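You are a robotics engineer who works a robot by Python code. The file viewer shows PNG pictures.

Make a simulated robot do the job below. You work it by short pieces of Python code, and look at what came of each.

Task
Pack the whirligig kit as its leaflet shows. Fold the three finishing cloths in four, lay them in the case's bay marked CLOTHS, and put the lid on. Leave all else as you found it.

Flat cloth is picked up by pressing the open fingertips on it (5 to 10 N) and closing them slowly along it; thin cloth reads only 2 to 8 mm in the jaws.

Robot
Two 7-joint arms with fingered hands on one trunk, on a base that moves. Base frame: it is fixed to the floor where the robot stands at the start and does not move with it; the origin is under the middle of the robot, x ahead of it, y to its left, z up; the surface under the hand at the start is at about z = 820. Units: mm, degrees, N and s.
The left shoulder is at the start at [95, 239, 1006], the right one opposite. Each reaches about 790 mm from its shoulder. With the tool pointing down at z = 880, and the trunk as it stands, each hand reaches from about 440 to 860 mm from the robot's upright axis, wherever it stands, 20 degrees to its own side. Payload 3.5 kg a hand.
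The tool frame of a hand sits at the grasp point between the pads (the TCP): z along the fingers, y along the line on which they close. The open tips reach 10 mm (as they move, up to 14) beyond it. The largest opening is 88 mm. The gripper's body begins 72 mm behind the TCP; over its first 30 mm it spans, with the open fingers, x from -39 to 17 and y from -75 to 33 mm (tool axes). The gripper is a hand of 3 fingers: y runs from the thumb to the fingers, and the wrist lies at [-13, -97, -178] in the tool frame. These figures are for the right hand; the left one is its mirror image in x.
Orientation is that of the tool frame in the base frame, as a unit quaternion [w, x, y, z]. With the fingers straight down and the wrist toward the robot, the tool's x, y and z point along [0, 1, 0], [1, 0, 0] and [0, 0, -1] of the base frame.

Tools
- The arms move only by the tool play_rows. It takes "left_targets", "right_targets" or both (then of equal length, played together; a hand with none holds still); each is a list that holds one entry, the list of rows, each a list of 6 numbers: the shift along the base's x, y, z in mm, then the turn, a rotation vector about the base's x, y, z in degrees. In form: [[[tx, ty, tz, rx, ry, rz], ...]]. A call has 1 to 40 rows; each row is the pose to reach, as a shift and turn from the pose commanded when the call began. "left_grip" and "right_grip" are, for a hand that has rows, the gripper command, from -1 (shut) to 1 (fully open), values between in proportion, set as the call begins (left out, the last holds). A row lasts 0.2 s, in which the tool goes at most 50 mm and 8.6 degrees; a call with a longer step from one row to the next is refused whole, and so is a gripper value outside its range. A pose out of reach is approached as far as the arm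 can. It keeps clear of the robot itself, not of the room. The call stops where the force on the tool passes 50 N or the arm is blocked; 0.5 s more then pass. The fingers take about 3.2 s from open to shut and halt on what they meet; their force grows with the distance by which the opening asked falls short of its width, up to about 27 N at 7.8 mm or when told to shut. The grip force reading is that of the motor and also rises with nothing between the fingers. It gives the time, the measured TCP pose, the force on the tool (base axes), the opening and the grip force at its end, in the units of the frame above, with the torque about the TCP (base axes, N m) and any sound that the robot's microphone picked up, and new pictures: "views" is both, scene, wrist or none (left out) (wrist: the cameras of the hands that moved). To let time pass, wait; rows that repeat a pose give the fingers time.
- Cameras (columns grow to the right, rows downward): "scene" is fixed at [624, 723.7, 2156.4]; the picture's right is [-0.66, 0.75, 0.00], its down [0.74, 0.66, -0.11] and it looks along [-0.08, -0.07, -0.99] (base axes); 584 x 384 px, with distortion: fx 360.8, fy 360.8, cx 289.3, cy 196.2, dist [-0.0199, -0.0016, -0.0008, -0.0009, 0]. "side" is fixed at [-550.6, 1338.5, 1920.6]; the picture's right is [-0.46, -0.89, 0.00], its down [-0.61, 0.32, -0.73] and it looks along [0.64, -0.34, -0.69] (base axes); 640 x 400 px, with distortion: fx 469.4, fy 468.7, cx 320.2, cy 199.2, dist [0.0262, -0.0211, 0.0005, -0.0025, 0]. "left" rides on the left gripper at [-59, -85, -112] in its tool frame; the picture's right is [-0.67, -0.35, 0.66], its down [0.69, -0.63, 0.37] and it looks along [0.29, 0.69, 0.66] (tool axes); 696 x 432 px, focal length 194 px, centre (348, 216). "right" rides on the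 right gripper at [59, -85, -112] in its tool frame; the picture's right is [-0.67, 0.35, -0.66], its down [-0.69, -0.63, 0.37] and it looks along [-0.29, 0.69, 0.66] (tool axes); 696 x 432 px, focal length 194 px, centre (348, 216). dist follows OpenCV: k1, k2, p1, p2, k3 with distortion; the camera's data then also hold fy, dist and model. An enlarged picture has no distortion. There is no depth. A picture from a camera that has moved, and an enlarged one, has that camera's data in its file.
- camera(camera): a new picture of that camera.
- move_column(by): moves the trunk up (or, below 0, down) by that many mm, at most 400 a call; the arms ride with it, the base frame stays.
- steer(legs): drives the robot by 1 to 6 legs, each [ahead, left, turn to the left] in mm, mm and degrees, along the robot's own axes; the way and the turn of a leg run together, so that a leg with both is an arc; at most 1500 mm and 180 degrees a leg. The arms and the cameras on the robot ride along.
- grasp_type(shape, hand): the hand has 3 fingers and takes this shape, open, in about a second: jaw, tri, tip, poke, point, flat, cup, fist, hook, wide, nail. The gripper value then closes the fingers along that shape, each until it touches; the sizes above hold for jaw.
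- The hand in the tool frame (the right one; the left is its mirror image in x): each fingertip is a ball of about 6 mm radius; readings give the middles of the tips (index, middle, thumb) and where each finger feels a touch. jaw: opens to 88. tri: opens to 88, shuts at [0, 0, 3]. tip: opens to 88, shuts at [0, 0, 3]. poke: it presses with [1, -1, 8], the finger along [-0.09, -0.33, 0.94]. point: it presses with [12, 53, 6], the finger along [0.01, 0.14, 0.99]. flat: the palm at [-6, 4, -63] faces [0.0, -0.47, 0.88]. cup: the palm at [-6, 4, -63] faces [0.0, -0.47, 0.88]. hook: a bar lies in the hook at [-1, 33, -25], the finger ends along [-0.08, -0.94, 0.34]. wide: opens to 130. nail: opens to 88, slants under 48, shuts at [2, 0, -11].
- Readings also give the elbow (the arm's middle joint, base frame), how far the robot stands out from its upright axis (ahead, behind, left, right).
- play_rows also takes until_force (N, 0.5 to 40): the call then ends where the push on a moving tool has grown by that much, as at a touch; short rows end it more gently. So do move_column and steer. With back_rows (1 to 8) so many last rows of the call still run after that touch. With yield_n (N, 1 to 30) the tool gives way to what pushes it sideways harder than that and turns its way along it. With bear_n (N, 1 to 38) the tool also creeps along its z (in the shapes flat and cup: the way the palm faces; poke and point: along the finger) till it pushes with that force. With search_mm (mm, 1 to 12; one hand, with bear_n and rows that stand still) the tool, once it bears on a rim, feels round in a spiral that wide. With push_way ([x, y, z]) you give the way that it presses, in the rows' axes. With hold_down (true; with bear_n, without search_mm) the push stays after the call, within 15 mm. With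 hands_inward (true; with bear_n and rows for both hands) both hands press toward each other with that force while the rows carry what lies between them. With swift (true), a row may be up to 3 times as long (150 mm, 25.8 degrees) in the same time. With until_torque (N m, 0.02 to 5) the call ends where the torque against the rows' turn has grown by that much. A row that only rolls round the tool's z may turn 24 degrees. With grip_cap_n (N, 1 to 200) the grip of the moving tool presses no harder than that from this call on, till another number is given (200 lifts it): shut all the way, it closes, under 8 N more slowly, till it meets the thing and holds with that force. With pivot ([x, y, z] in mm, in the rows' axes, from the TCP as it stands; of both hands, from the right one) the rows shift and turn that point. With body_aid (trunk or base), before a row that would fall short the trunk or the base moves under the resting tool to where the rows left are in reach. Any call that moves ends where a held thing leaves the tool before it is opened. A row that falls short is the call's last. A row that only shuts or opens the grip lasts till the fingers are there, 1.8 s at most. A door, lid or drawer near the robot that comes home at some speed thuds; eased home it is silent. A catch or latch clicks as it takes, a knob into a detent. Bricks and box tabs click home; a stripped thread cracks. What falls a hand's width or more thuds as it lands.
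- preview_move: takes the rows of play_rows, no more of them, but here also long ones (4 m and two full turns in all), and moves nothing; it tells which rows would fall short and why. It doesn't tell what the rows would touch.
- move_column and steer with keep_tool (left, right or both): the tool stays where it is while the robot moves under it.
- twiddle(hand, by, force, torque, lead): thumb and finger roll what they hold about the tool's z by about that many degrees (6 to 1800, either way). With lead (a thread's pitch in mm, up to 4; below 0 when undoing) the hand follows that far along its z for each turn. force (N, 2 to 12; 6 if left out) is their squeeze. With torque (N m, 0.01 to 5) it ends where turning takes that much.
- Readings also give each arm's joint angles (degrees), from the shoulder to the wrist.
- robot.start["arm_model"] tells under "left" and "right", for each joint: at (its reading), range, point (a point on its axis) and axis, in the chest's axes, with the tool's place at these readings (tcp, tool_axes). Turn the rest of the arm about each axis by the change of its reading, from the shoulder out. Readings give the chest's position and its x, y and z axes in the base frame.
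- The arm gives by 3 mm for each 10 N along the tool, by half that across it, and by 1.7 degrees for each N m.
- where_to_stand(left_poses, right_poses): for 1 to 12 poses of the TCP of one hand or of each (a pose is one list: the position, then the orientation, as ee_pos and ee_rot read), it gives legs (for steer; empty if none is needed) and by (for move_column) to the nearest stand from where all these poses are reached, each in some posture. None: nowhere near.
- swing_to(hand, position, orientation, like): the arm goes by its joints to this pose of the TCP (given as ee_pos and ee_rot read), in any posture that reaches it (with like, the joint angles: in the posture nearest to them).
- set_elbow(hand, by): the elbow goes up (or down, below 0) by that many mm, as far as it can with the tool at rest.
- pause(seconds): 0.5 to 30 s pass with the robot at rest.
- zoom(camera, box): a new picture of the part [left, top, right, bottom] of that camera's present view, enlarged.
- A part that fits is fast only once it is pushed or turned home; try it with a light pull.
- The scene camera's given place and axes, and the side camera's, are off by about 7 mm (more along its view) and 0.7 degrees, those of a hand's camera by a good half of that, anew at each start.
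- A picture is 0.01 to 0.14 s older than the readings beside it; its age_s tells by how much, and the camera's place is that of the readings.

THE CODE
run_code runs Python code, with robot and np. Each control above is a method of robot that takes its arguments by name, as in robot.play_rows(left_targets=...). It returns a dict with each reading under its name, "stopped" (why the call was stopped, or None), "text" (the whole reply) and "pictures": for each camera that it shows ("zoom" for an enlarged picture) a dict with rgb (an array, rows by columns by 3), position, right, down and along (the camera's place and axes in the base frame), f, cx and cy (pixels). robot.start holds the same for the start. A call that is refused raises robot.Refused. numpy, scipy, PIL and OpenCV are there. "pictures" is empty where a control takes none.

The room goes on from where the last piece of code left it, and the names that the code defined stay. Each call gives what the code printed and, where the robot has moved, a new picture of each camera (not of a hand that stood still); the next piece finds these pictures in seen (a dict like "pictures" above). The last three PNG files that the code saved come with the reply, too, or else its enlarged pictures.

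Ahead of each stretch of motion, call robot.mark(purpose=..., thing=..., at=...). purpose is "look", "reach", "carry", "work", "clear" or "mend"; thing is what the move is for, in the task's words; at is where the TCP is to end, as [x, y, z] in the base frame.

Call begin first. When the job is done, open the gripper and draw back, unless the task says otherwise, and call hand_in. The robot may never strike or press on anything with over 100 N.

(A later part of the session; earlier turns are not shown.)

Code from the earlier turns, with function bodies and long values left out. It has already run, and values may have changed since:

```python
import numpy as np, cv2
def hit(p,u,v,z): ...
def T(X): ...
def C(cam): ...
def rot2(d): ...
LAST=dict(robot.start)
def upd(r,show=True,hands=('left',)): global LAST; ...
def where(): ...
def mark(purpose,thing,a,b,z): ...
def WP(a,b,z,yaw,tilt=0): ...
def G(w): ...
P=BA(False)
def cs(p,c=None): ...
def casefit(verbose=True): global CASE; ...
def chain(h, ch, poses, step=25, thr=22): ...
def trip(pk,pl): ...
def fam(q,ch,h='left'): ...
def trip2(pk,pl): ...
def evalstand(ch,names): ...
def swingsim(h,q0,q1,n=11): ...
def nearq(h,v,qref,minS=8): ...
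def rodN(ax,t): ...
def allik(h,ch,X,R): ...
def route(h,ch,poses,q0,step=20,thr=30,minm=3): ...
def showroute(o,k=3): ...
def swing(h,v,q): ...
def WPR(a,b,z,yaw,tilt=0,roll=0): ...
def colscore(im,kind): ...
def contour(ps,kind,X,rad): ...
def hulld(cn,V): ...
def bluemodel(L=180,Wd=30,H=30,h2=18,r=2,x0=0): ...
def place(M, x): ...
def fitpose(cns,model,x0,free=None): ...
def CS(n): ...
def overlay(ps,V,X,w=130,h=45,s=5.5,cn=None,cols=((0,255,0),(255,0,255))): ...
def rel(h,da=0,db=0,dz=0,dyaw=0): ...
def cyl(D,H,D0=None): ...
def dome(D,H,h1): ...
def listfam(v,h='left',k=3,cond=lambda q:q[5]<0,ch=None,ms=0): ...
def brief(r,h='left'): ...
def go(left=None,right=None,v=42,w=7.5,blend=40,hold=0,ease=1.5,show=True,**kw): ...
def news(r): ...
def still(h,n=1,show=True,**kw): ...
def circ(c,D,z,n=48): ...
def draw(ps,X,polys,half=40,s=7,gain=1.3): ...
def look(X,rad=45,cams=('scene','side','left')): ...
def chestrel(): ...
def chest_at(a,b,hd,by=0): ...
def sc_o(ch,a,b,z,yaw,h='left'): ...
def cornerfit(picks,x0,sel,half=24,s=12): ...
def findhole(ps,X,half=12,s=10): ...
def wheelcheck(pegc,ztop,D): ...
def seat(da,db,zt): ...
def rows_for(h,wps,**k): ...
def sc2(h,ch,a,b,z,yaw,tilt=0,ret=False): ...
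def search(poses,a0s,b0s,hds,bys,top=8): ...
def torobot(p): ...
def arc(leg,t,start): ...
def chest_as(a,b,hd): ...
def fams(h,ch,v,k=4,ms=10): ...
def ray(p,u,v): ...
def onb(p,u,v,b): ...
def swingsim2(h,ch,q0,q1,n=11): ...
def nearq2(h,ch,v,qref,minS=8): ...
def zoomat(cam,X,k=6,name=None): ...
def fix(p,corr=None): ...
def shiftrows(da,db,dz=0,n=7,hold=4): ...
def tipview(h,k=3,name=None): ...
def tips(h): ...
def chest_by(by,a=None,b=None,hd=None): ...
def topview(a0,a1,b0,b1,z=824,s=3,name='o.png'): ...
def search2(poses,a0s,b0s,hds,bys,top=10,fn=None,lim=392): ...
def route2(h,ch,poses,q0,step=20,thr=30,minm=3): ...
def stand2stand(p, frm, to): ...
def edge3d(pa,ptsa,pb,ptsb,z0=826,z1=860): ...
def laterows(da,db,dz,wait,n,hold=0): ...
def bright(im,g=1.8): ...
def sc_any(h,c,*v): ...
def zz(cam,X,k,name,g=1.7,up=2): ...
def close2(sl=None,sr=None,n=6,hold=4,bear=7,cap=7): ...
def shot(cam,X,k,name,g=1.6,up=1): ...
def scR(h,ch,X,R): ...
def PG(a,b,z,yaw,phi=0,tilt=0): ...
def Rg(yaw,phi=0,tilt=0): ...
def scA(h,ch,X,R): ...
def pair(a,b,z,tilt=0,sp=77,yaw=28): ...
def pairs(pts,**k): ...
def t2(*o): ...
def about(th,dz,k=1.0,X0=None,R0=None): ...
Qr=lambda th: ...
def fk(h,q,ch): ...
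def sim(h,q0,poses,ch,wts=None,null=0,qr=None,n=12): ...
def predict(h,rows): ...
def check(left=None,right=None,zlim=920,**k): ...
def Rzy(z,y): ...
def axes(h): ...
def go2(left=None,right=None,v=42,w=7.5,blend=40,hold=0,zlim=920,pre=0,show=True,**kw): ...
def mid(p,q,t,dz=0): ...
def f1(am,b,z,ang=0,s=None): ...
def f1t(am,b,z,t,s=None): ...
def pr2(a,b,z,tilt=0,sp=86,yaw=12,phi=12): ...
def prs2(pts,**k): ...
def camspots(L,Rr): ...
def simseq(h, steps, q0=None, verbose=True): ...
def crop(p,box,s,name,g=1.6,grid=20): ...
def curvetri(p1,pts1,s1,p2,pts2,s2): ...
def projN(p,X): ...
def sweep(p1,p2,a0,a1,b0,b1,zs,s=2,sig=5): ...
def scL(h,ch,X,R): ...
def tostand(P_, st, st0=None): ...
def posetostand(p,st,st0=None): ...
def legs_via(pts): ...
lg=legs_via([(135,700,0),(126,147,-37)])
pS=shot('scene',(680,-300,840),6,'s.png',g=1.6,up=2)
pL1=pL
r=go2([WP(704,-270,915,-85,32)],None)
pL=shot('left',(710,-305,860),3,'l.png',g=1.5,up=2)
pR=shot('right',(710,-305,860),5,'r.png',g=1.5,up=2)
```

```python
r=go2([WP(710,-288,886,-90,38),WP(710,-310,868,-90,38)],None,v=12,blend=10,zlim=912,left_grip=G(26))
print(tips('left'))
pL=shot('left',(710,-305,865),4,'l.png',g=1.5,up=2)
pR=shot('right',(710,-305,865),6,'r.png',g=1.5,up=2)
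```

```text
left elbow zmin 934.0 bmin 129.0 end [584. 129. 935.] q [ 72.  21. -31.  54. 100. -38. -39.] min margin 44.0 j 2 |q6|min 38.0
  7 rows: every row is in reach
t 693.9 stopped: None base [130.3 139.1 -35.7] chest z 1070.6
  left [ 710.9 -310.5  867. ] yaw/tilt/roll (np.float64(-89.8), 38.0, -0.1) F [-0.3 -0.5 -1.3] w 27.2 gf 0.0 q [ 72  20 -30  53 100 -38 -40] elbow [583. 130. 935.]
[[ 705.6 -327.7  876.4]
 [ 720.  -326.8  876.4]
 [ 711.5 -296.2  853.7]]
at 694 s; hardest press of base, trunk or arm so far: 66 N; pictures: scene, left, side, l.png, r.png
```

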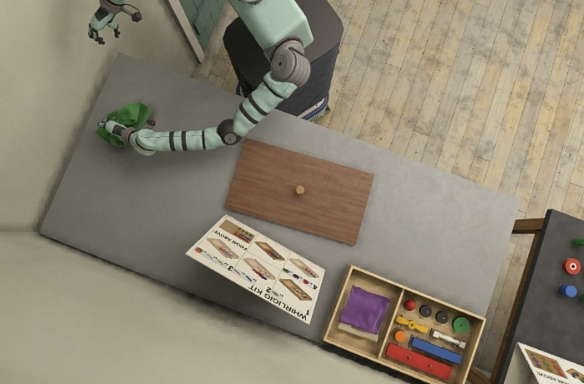

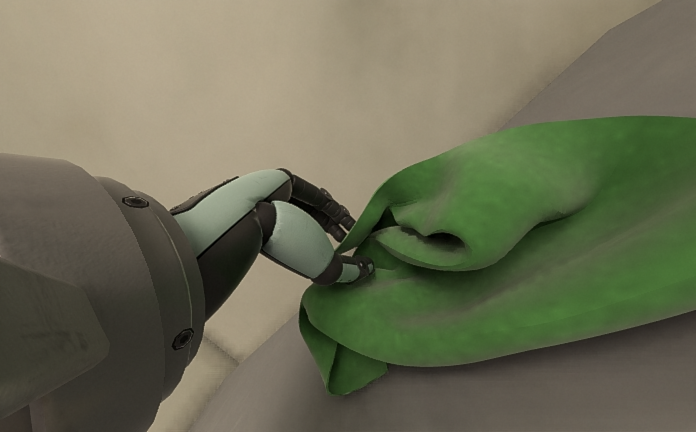

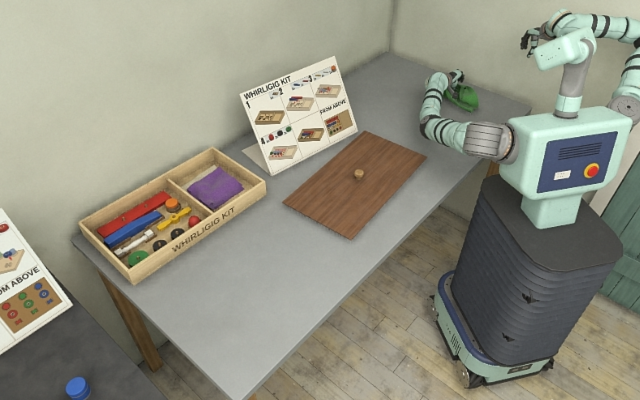

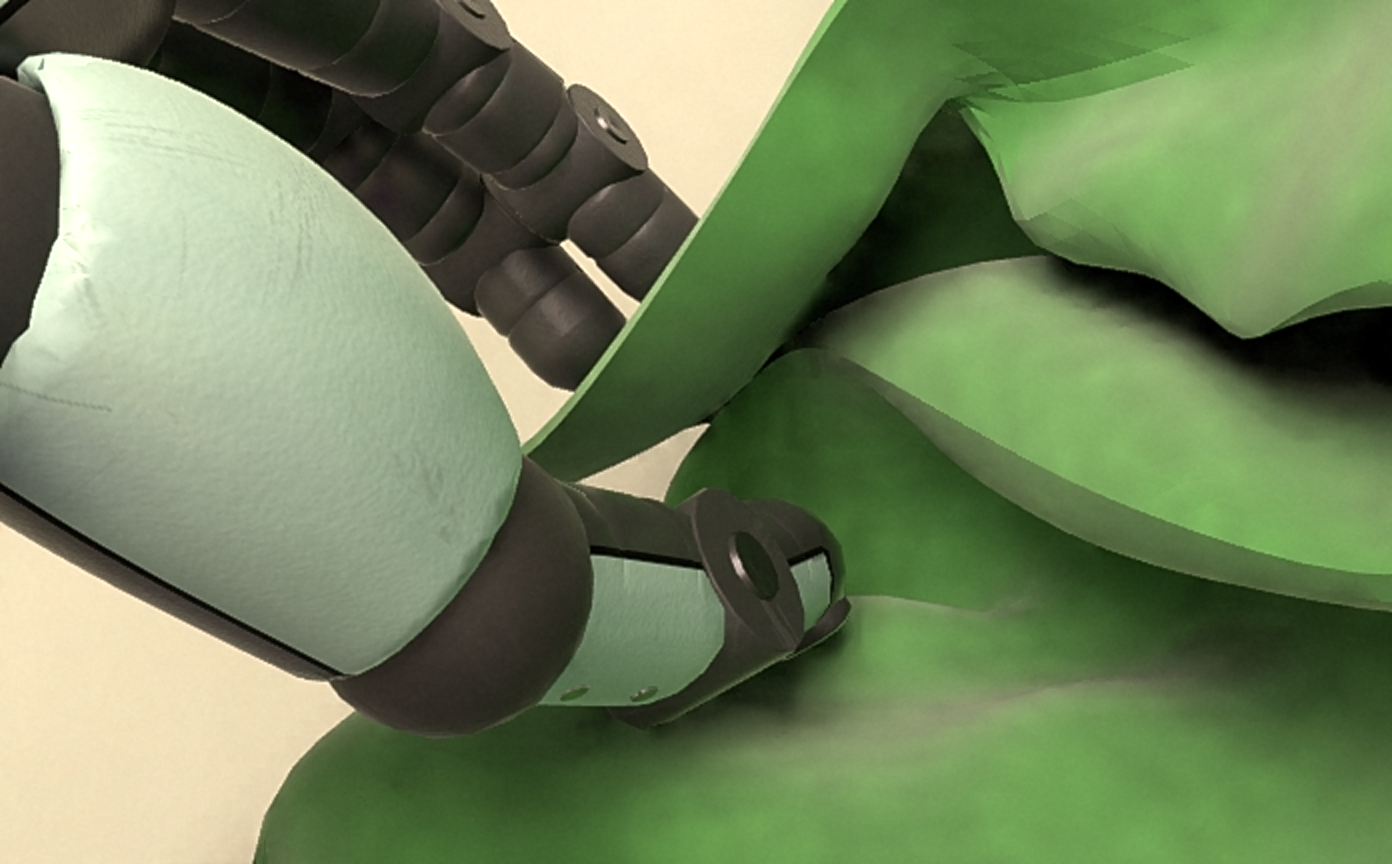

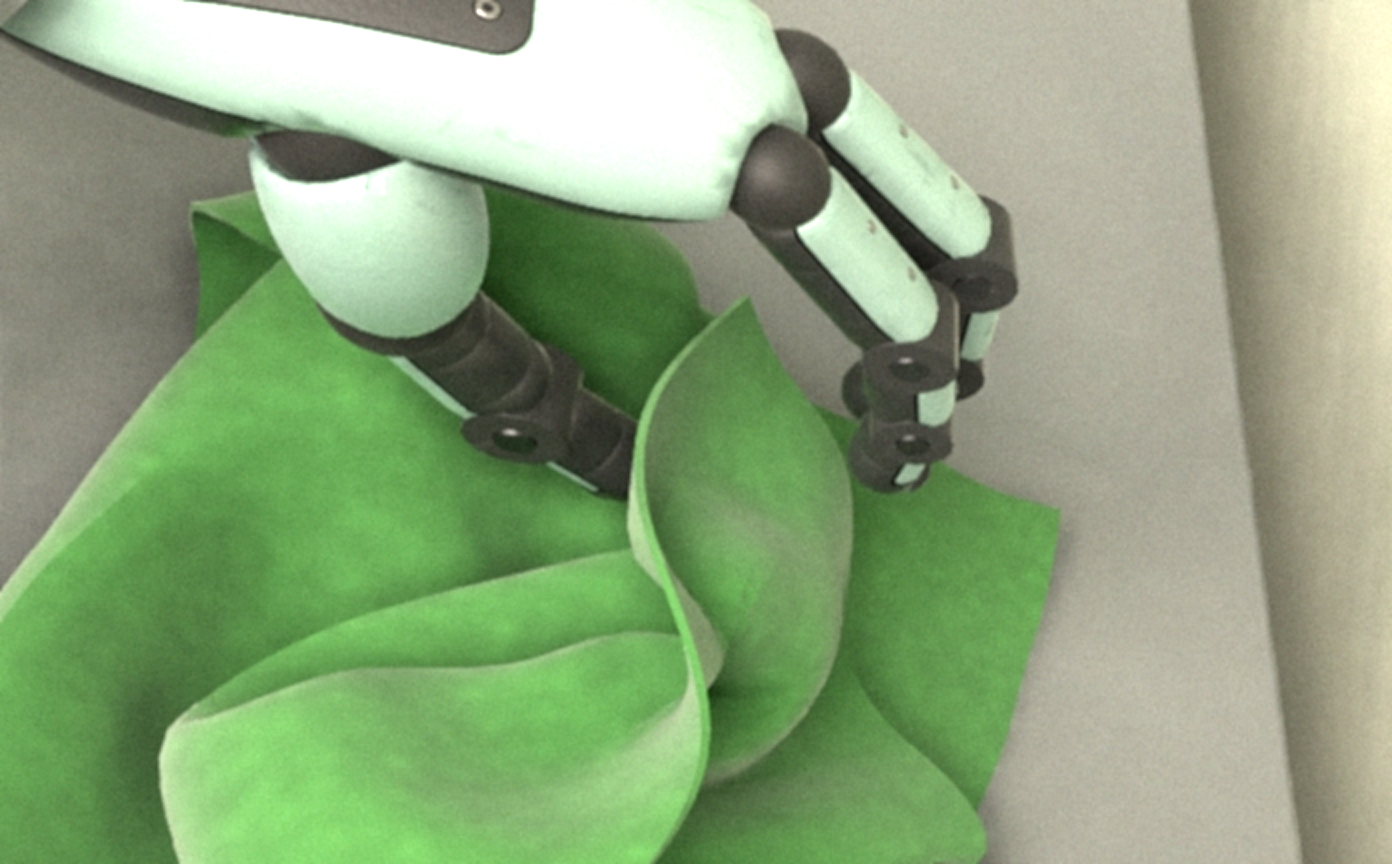

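```python
r=still('left',1,left_grip=-1,grip_cap_n=7)
if LAST['left_grip_force']<5: r=still('left',2)
print(LAST['left_fingertips'])
pL=shot('left',(710,-305,865),4,'l.png',g=1.5,up=1)
pR=shot('right',(710,-305,865),6,'r.png',g=1.5,up=1)
```

```text
t 696.0 stopped: None base [130.3 139.1 -35.7] chest z 1070.6
  left [ 710.9 -310.5  867.3] yaw/tilt/roll (np.float64(-89.8), 38.0, -0.1) F [-0.3 -0.4 -1.2] w 0.0 gf 6.9 q [ 72  20 -30  53 100 -38 -39] elbow [583. 130. 935.]
  >> {'hardest press of base, trunk or arm so far': '66 N'}
[[-6.9, 1.2, 2.4], [9.0, -1.1, 4.2], [0.3, -8.7, 3.7]]
at 696 s; hardest press of base, trunk or arm so far: 66 N; pictures: scene, left, side, l.png, r.png
```

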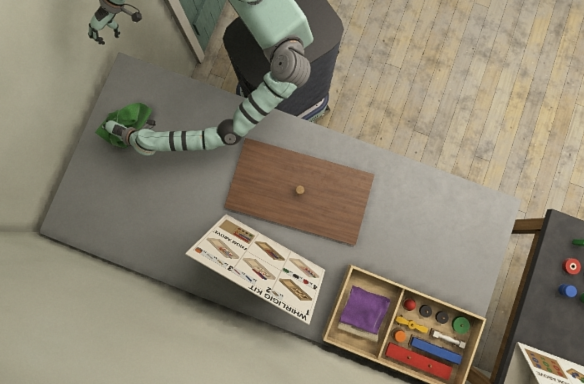

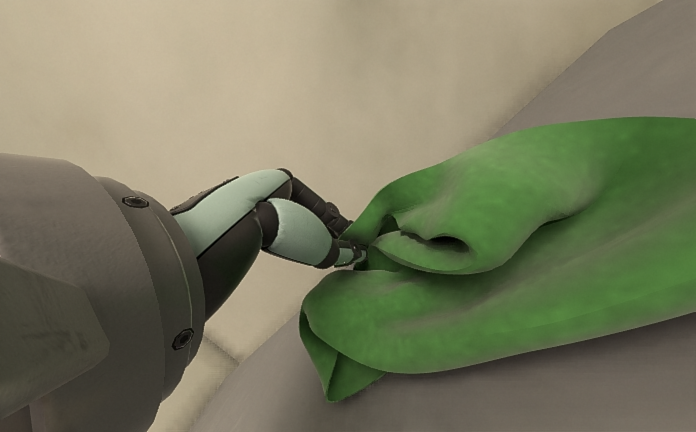

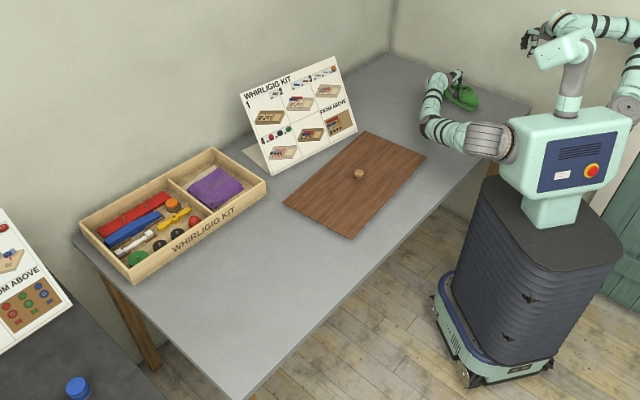

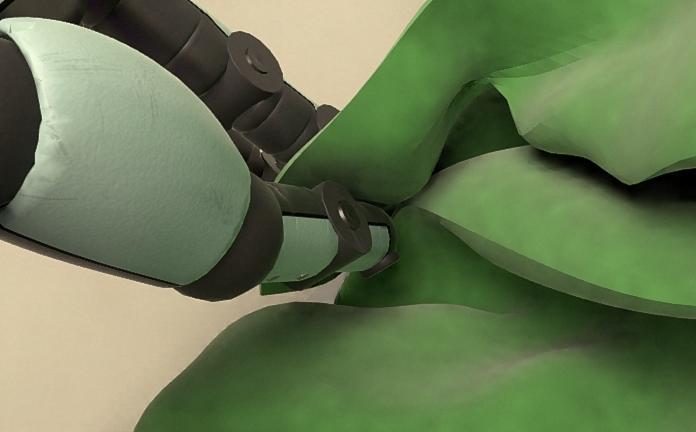

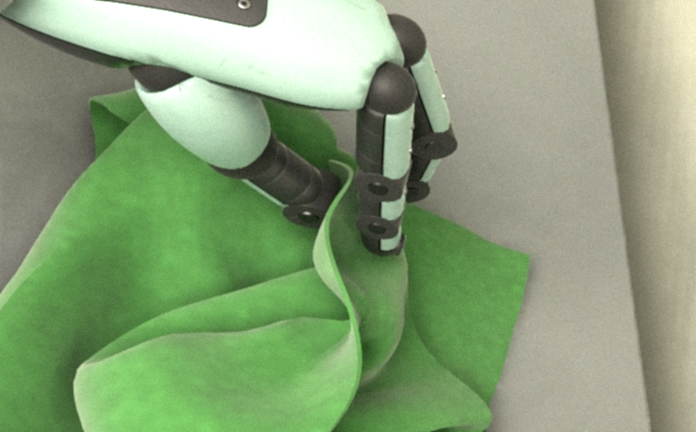

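```python
mark('carry','green finishing cloth',660,-120,1260)
r=go2([WP(712,-300,960,-88,30),PG(690,-230,1100,-85,8,15),PG(660,-130,1195,-80,15,5)],None,v=32)
print(LAST['left_fingertips'])
if r is not None and not r.get('stopped') and LAST['left_grip_force']>5:
    r=robot.move_column(by=62); upd(r,True,('left','right')); news(r)
pD=shot('side',(660,-130,1080),3,'sd.png',g=1.4,up=2)
pR=shot('right',(660,-130,1080),1.2,'r.png',g=1.4,up=1)
```

```text
left elbow zmin 938.0 bmin 129.0 end [ 625.  210. 1200.] q [ 116.   55.  -50.   84.  116. -104.   43.] min margin 44.0 j 2 |q6|min 39.0
  14 rows: every row is in reach
t 699.2 stopped: None base [130.3 139.1 -35.7] chest z 1071.1
  left [ 659.6 -129.6 1195.6] yaw/tilt/roll (np.float64(-80.2), 5.3, 15.0) F [ 0.6 -1.7  0.2] w 0.0 gf 6.5 q [ 116   55  -50   85  116 -104   43] elbow [ 625.  214. 1201.]
[[-6.9, 1.2, 2.4], [9.0, -1.1, 4.2], [-0.2, -7.2, 3.0]]
t 700.6 stopped: None base [130.2 139.1 -35.7] chest z 1138.3
  left [ 659.5 -130.6 1256.2] yaw/tilt/roll (np.float64(-80.2), 5.4, 14.9) F [-0.1  0.6 -1. ] w 0.0 gf 6.8 q [112  52 -53  80 114 -98  37] elbow [ 602.  221. 1270.]
  right [ 475.9 -295.  1165.8] yaw/tilt/roll (np.float64(-40.5), 9.6, -0.1) F [-1.   0.6 -0.5] w 32.8 gf 0.0 q [117  68 -77 112 104 -99 107] elbow [ 121. -361. 1291.]
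  >> {'hardest press of base, trunk or arm so far': '66 N'}
at 702 s; hardest press of base, trunk or arm so far: 66 N; pictures: scene, right, left, side, sd.png, r.png
```

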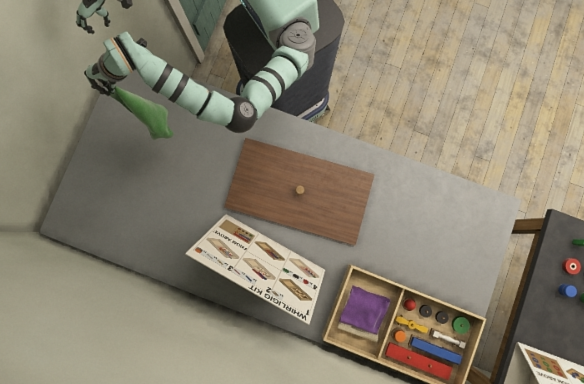

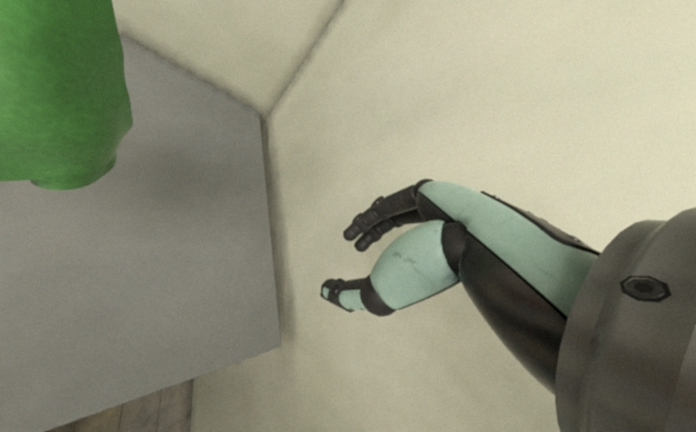

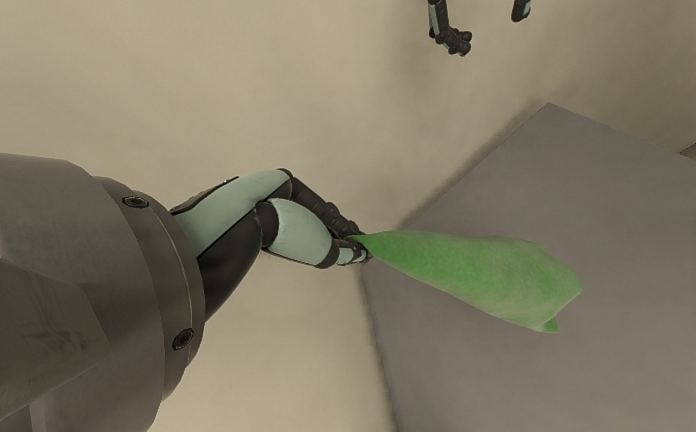

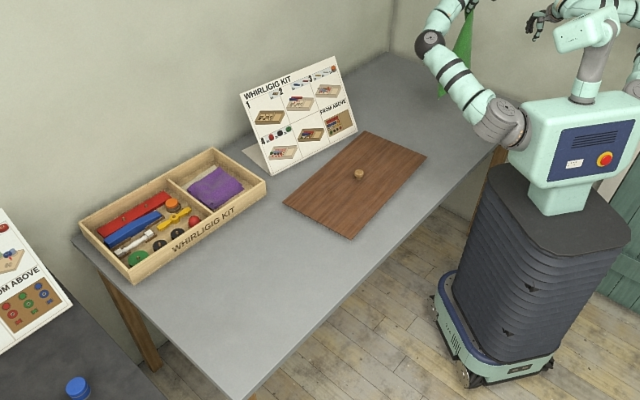

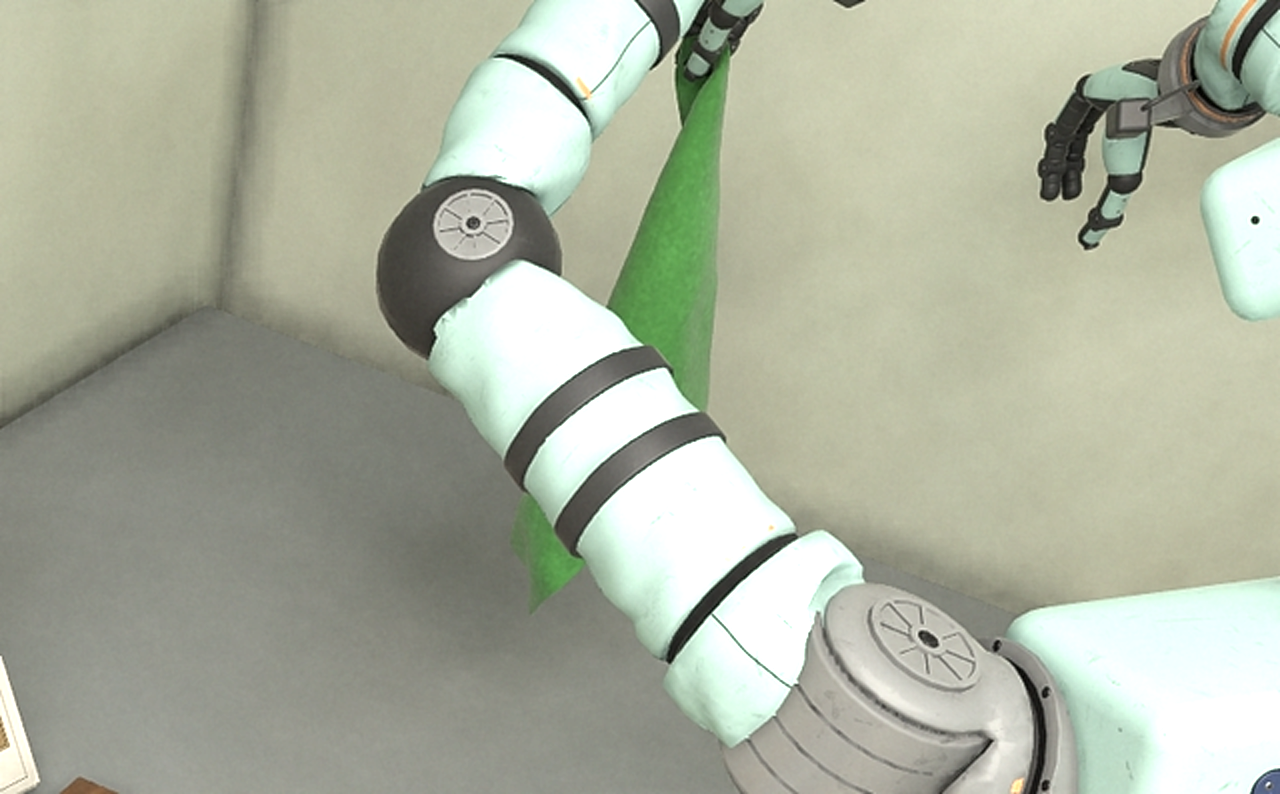

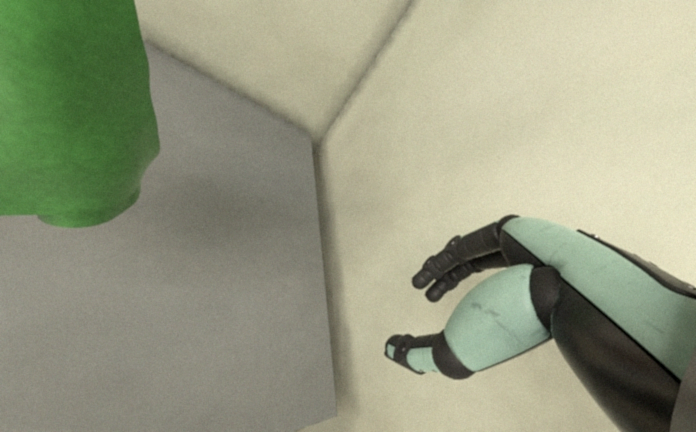

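```python
pS=shot('scene',(660,-130,1000),5,'s.png',g=1.6,up=2)
pK=shot('side',(679,425,850),6,'sd.png',g=1.3,up=2)
pK2=shot('scene',(679,425,850),6,'o.png',g=1.3,up=2)
pl=fix(C('left'))
print(t2((pl,557,333,1),(pD,532,612,2)))
```

```text
(array([664.5, -54. , 919.1]), [6.9, 6.9])
at 705 s; hardest press of base, trunk or arm so far: 66 N; pictures: s.png, sd.png, o.png
```

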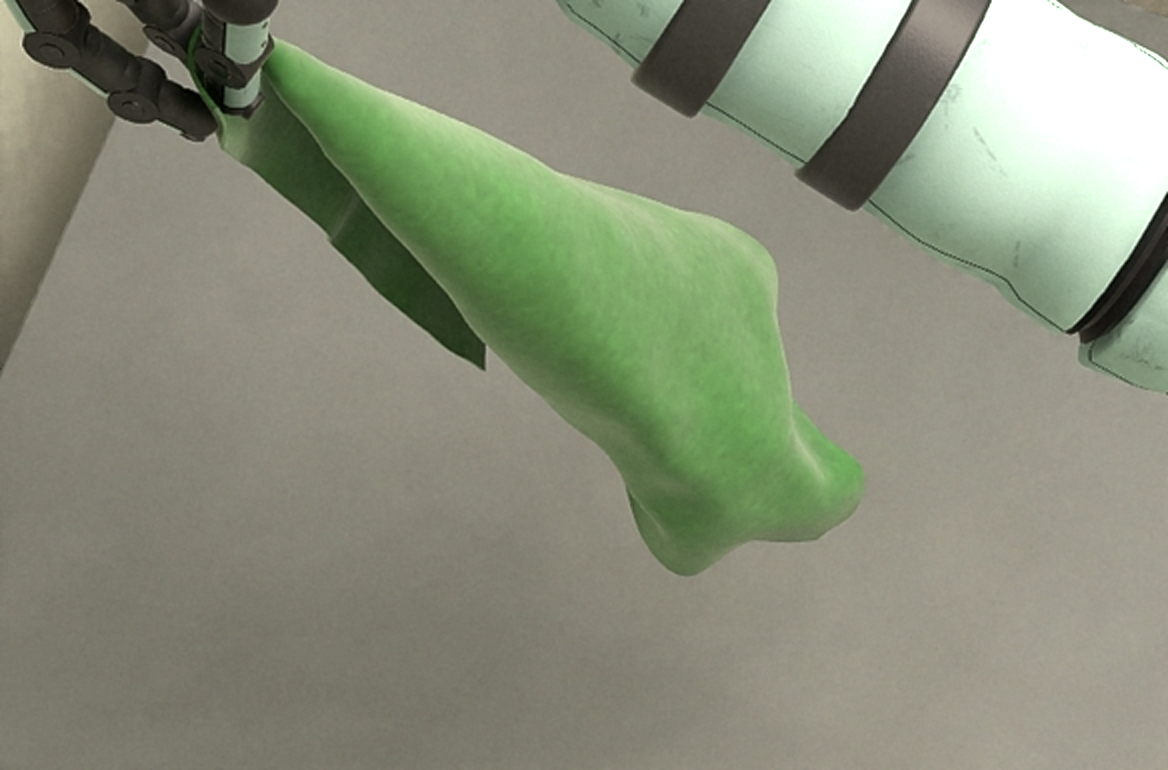

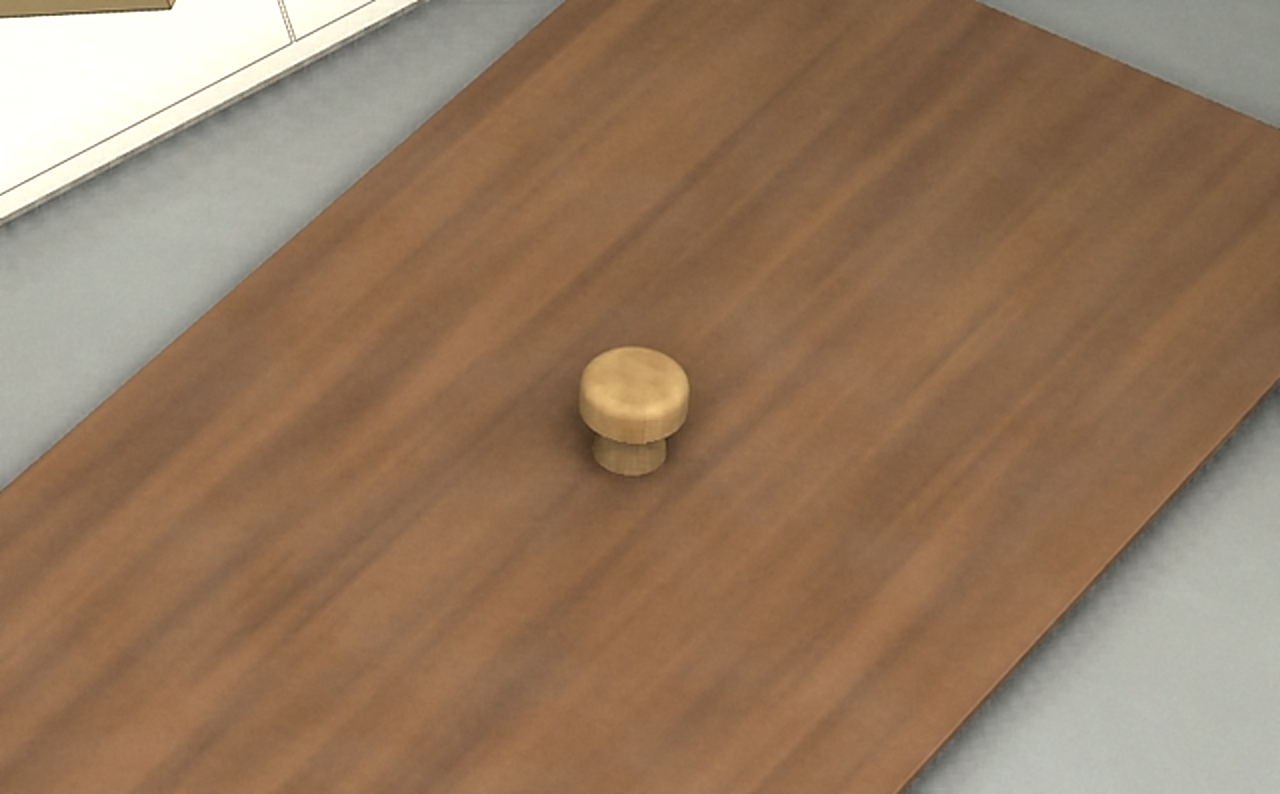

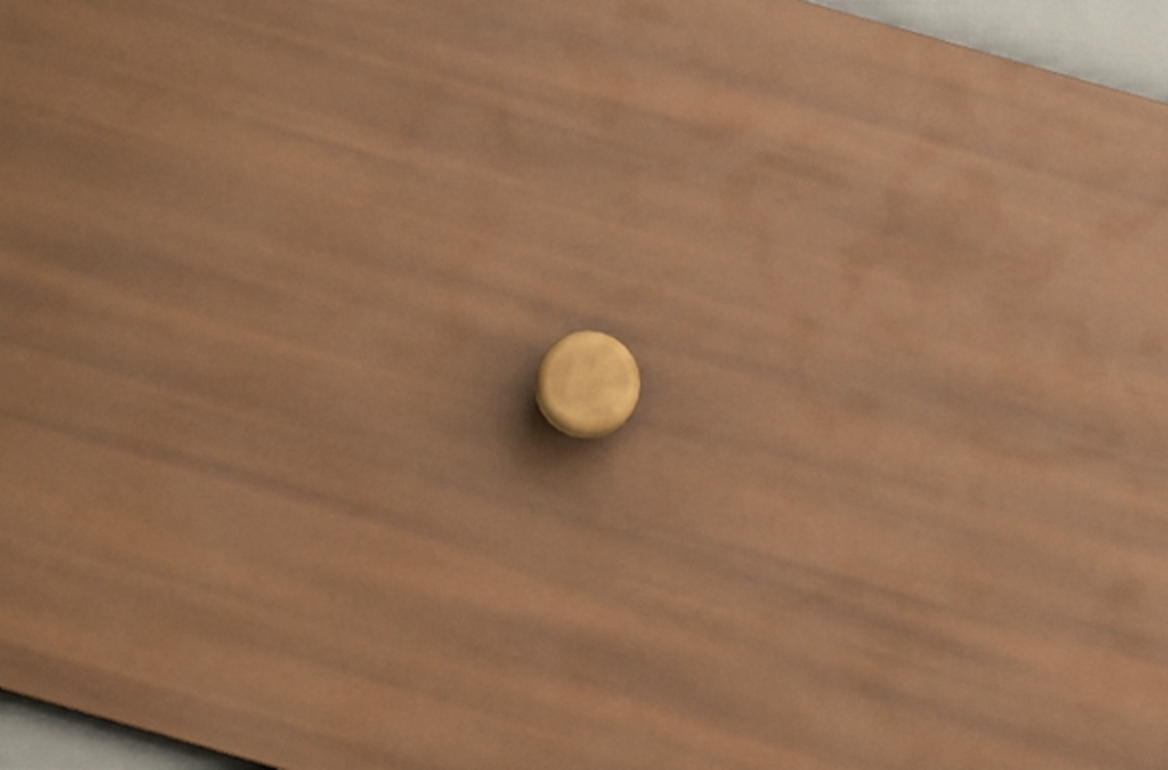

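```python
print('knob top',t2((pK,634,384,2),(pK2,589,382,2)))
P['knob']=t2((pK,634,384,2),(pK2,589,382,2))[0]
mark('carry','green finishing cloth',723,900,1256)
lg=legs_via([(95,310,0),(136,810,0)]); print(lg)
r=robot.steer(legs=lg); upd(r,True,('left','right')); news(r)
X=T(LAST['left_ee_pos'])
```

```text
knob top (array([678.8, 427.1, 857.4]), [0.1, 0.1])
[[-87.30437669408171, 154.31347439616866, 35.7], [41.0, 500.0, 0.0]]
t 710.5 stopped: None base [129.2 814.4   1. ] chest z 1138.1
  left [ 712.   915.6 1257.7] yaw/tilt/roll (np.float64(-43.8), 5.1, 15.1) F [ 0.3 -1.  -2. ] w 0.0 gf 7.0 q [112  52 -53  79 114 -99  37] elbow [ 457. 1161. 1272.]
  right [ 662.5  673.6 1167.2] yaw/tilt/roll (np.float64(-3.9), 9.8, -0.1) F [-0.3 -1.1  1.4] w 32.8 gf 0.1 q [118  69 -77 112 104 -99 107] elbow [ 417.  408. 1291.]
  >> {'hardest press of base, trunk or arm so far': '66 N'}
at 711 s; hardest press of base, trunk or arm so far: 66 N; pictures: scene, right, left, side
```

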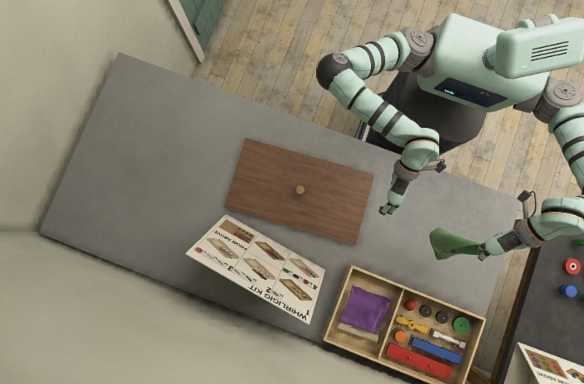

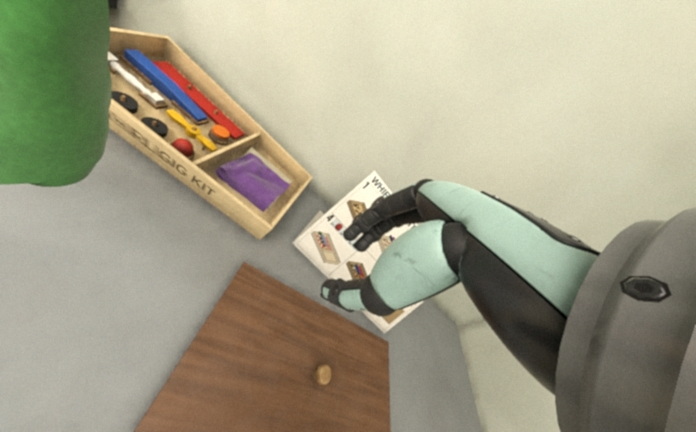

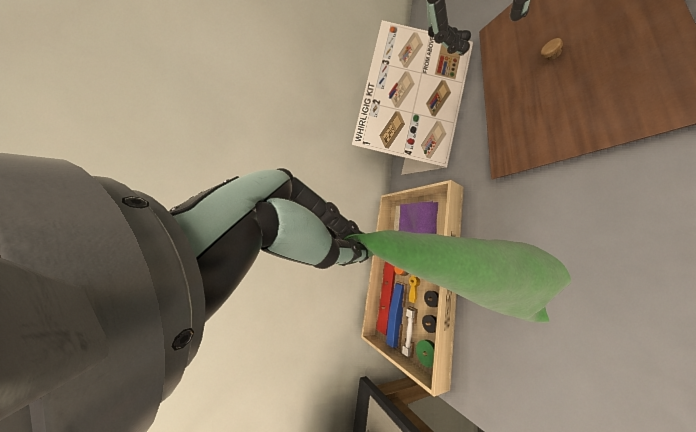

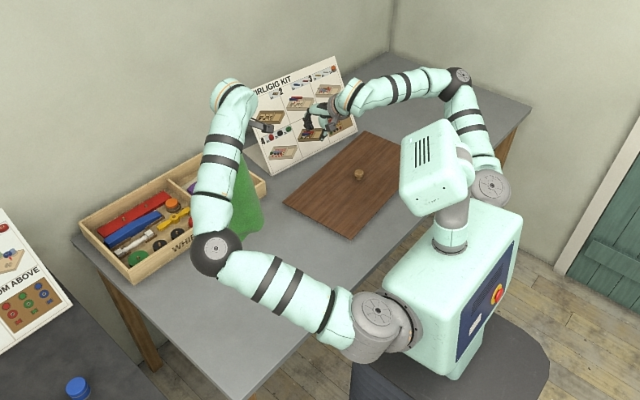

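```python
X=T(LAST['left_ee_pos'])
pS=shot('scene',(X[0],X[1],1050),5,'s.png',g=1.6,up=2)
pD=shot('side',(X[0],X[1],1070),3,'sd.png',g=1.4,up=2)
pR=shot('right',(X[0],X[1],1050),1,'r.png',g=1.4,up=1)
```

```text
at 715 s; hardest press of base, trunk or arm so far: 66 N; pictures: s.png, sd.png, r.png
```

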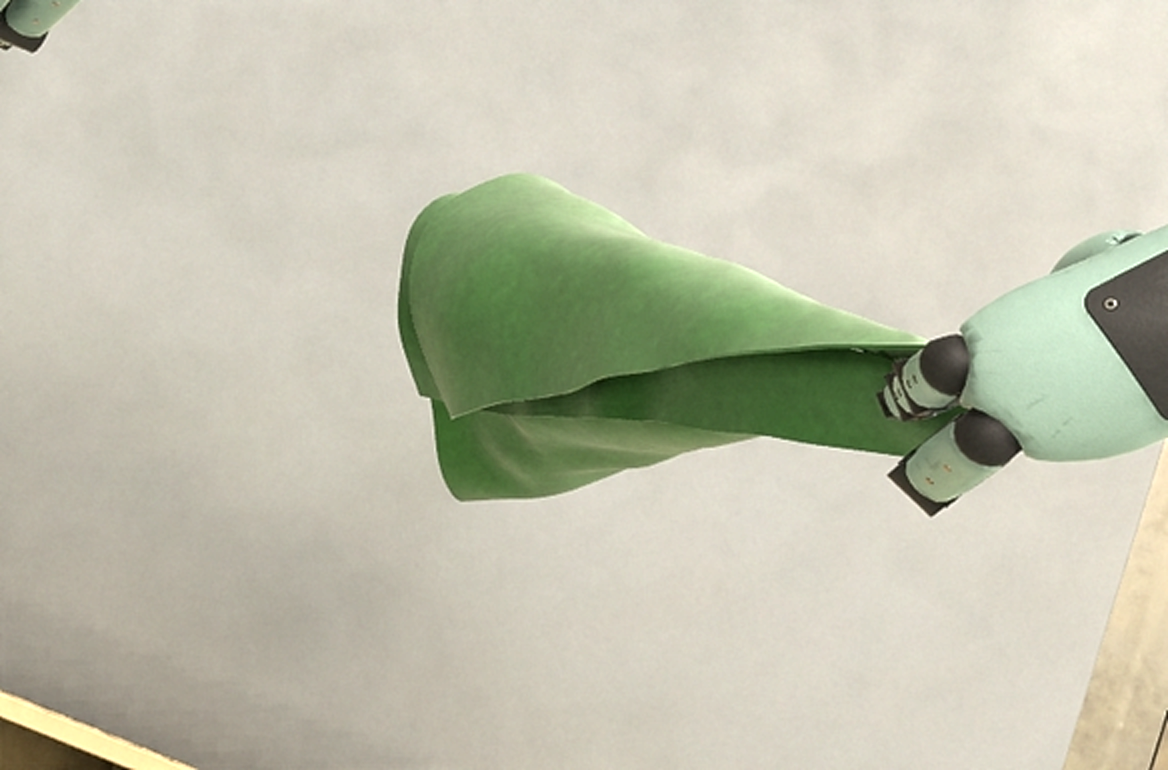

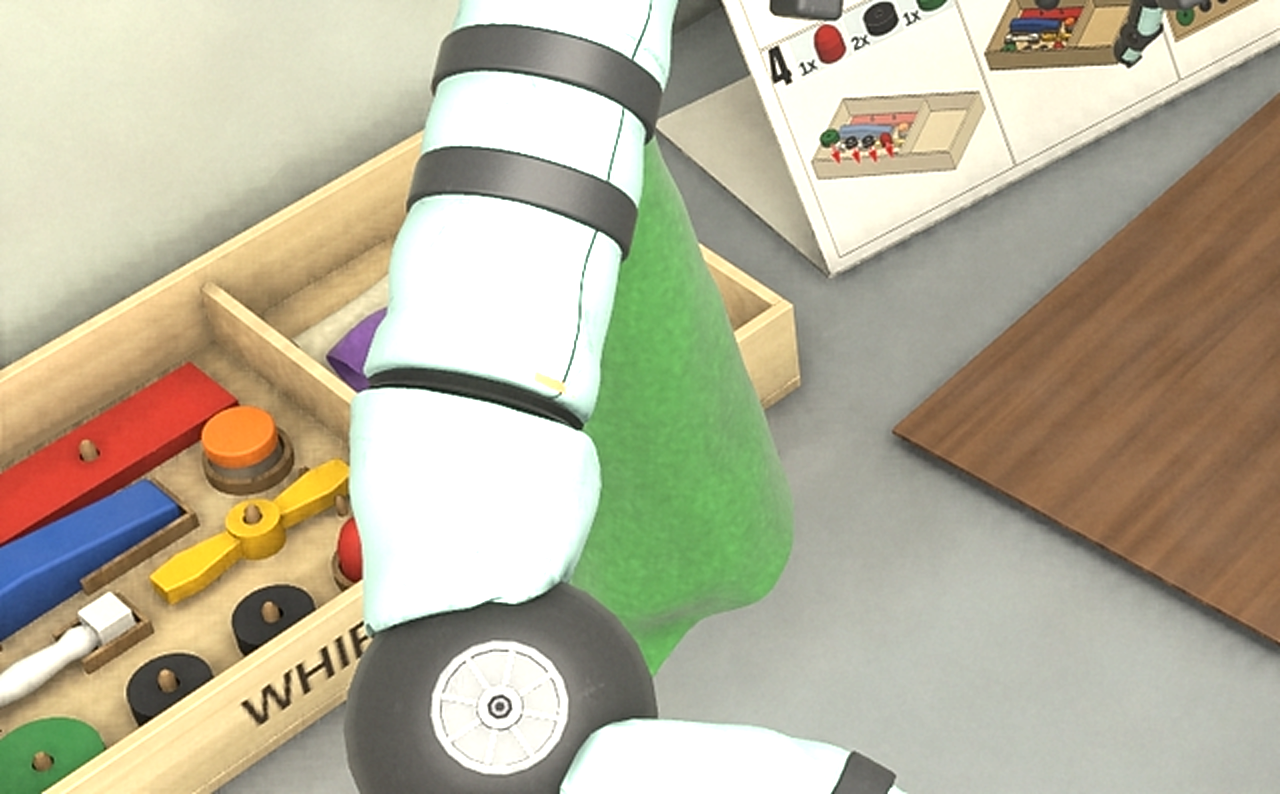

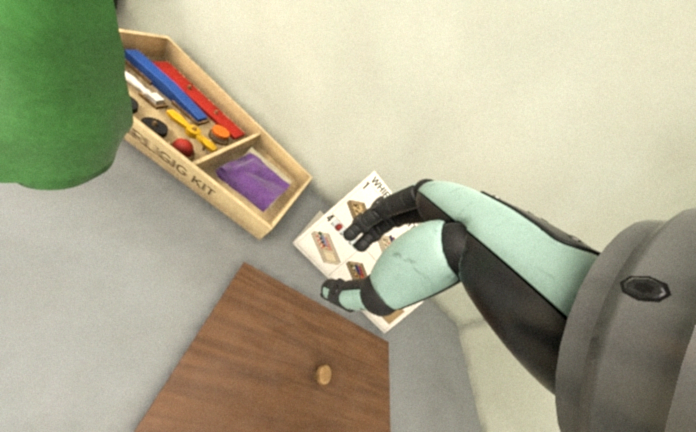

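```python
mark('reach','green finishing cloth',740,890,1000)
r=go2(None,[PG(715,700,1100,-8,35,5),PG(735,775,1020,-10,68,0)],right_grip=G(30))
```

```text
right elbow zmin 1070.0 bmin 370.0 end [ 437.  392. 1070.] q [ 65.  56. -56. 104.  43. -31. 129.] min margin 32.0 j 4 |q6|min 31.0
  11 rows: every row is in reach
t 717.2 stopped: None base [129.3 814.2   1. ] chest z 1138.1
  right [ 734.2  773.6 1019.7] yaw/tilt/roll (np.float64(-9.9), 0.0, 68.0) F [-2.9  3.1  0.2] w 31.1 gf 0.2 q [ 64  55 -54 104  44 -32 127] elbow [ 435.  393. 1067.]
at 717 s; hardest press of base, trunk or arm so far: 66 N; pictures: scene, right, side
```

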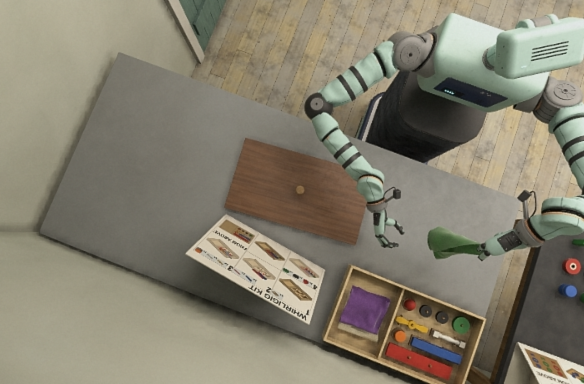

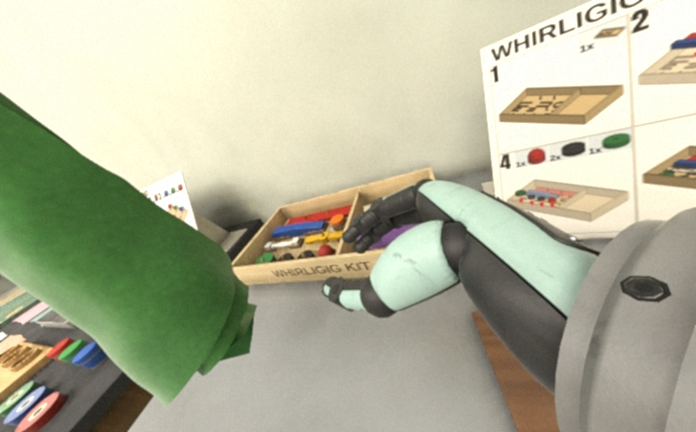

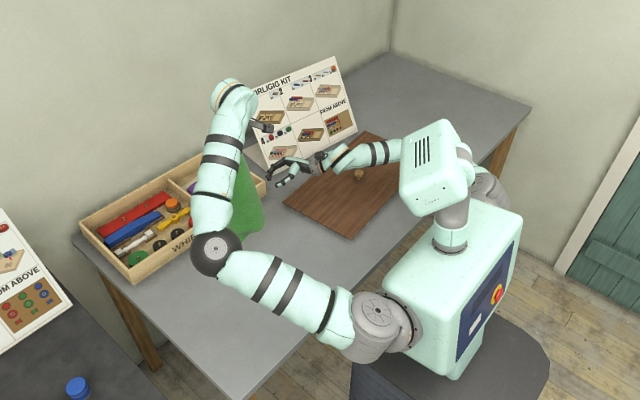

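```python
pS=shot('scene',(730,900,1030),6,'s.png',g=1.6,up=2)
pR=shot('right',(730,900,1020),2,'r.png',g=1.5,up=2)
pD=shot('side',(X[0],X[1],1000),4,'sd.png',g=1.4,up=1)
```

```text
at 718 s; hardest press of base, trunk or arm so far: 66 N; pictures: s.png, r.png, sd.png
```

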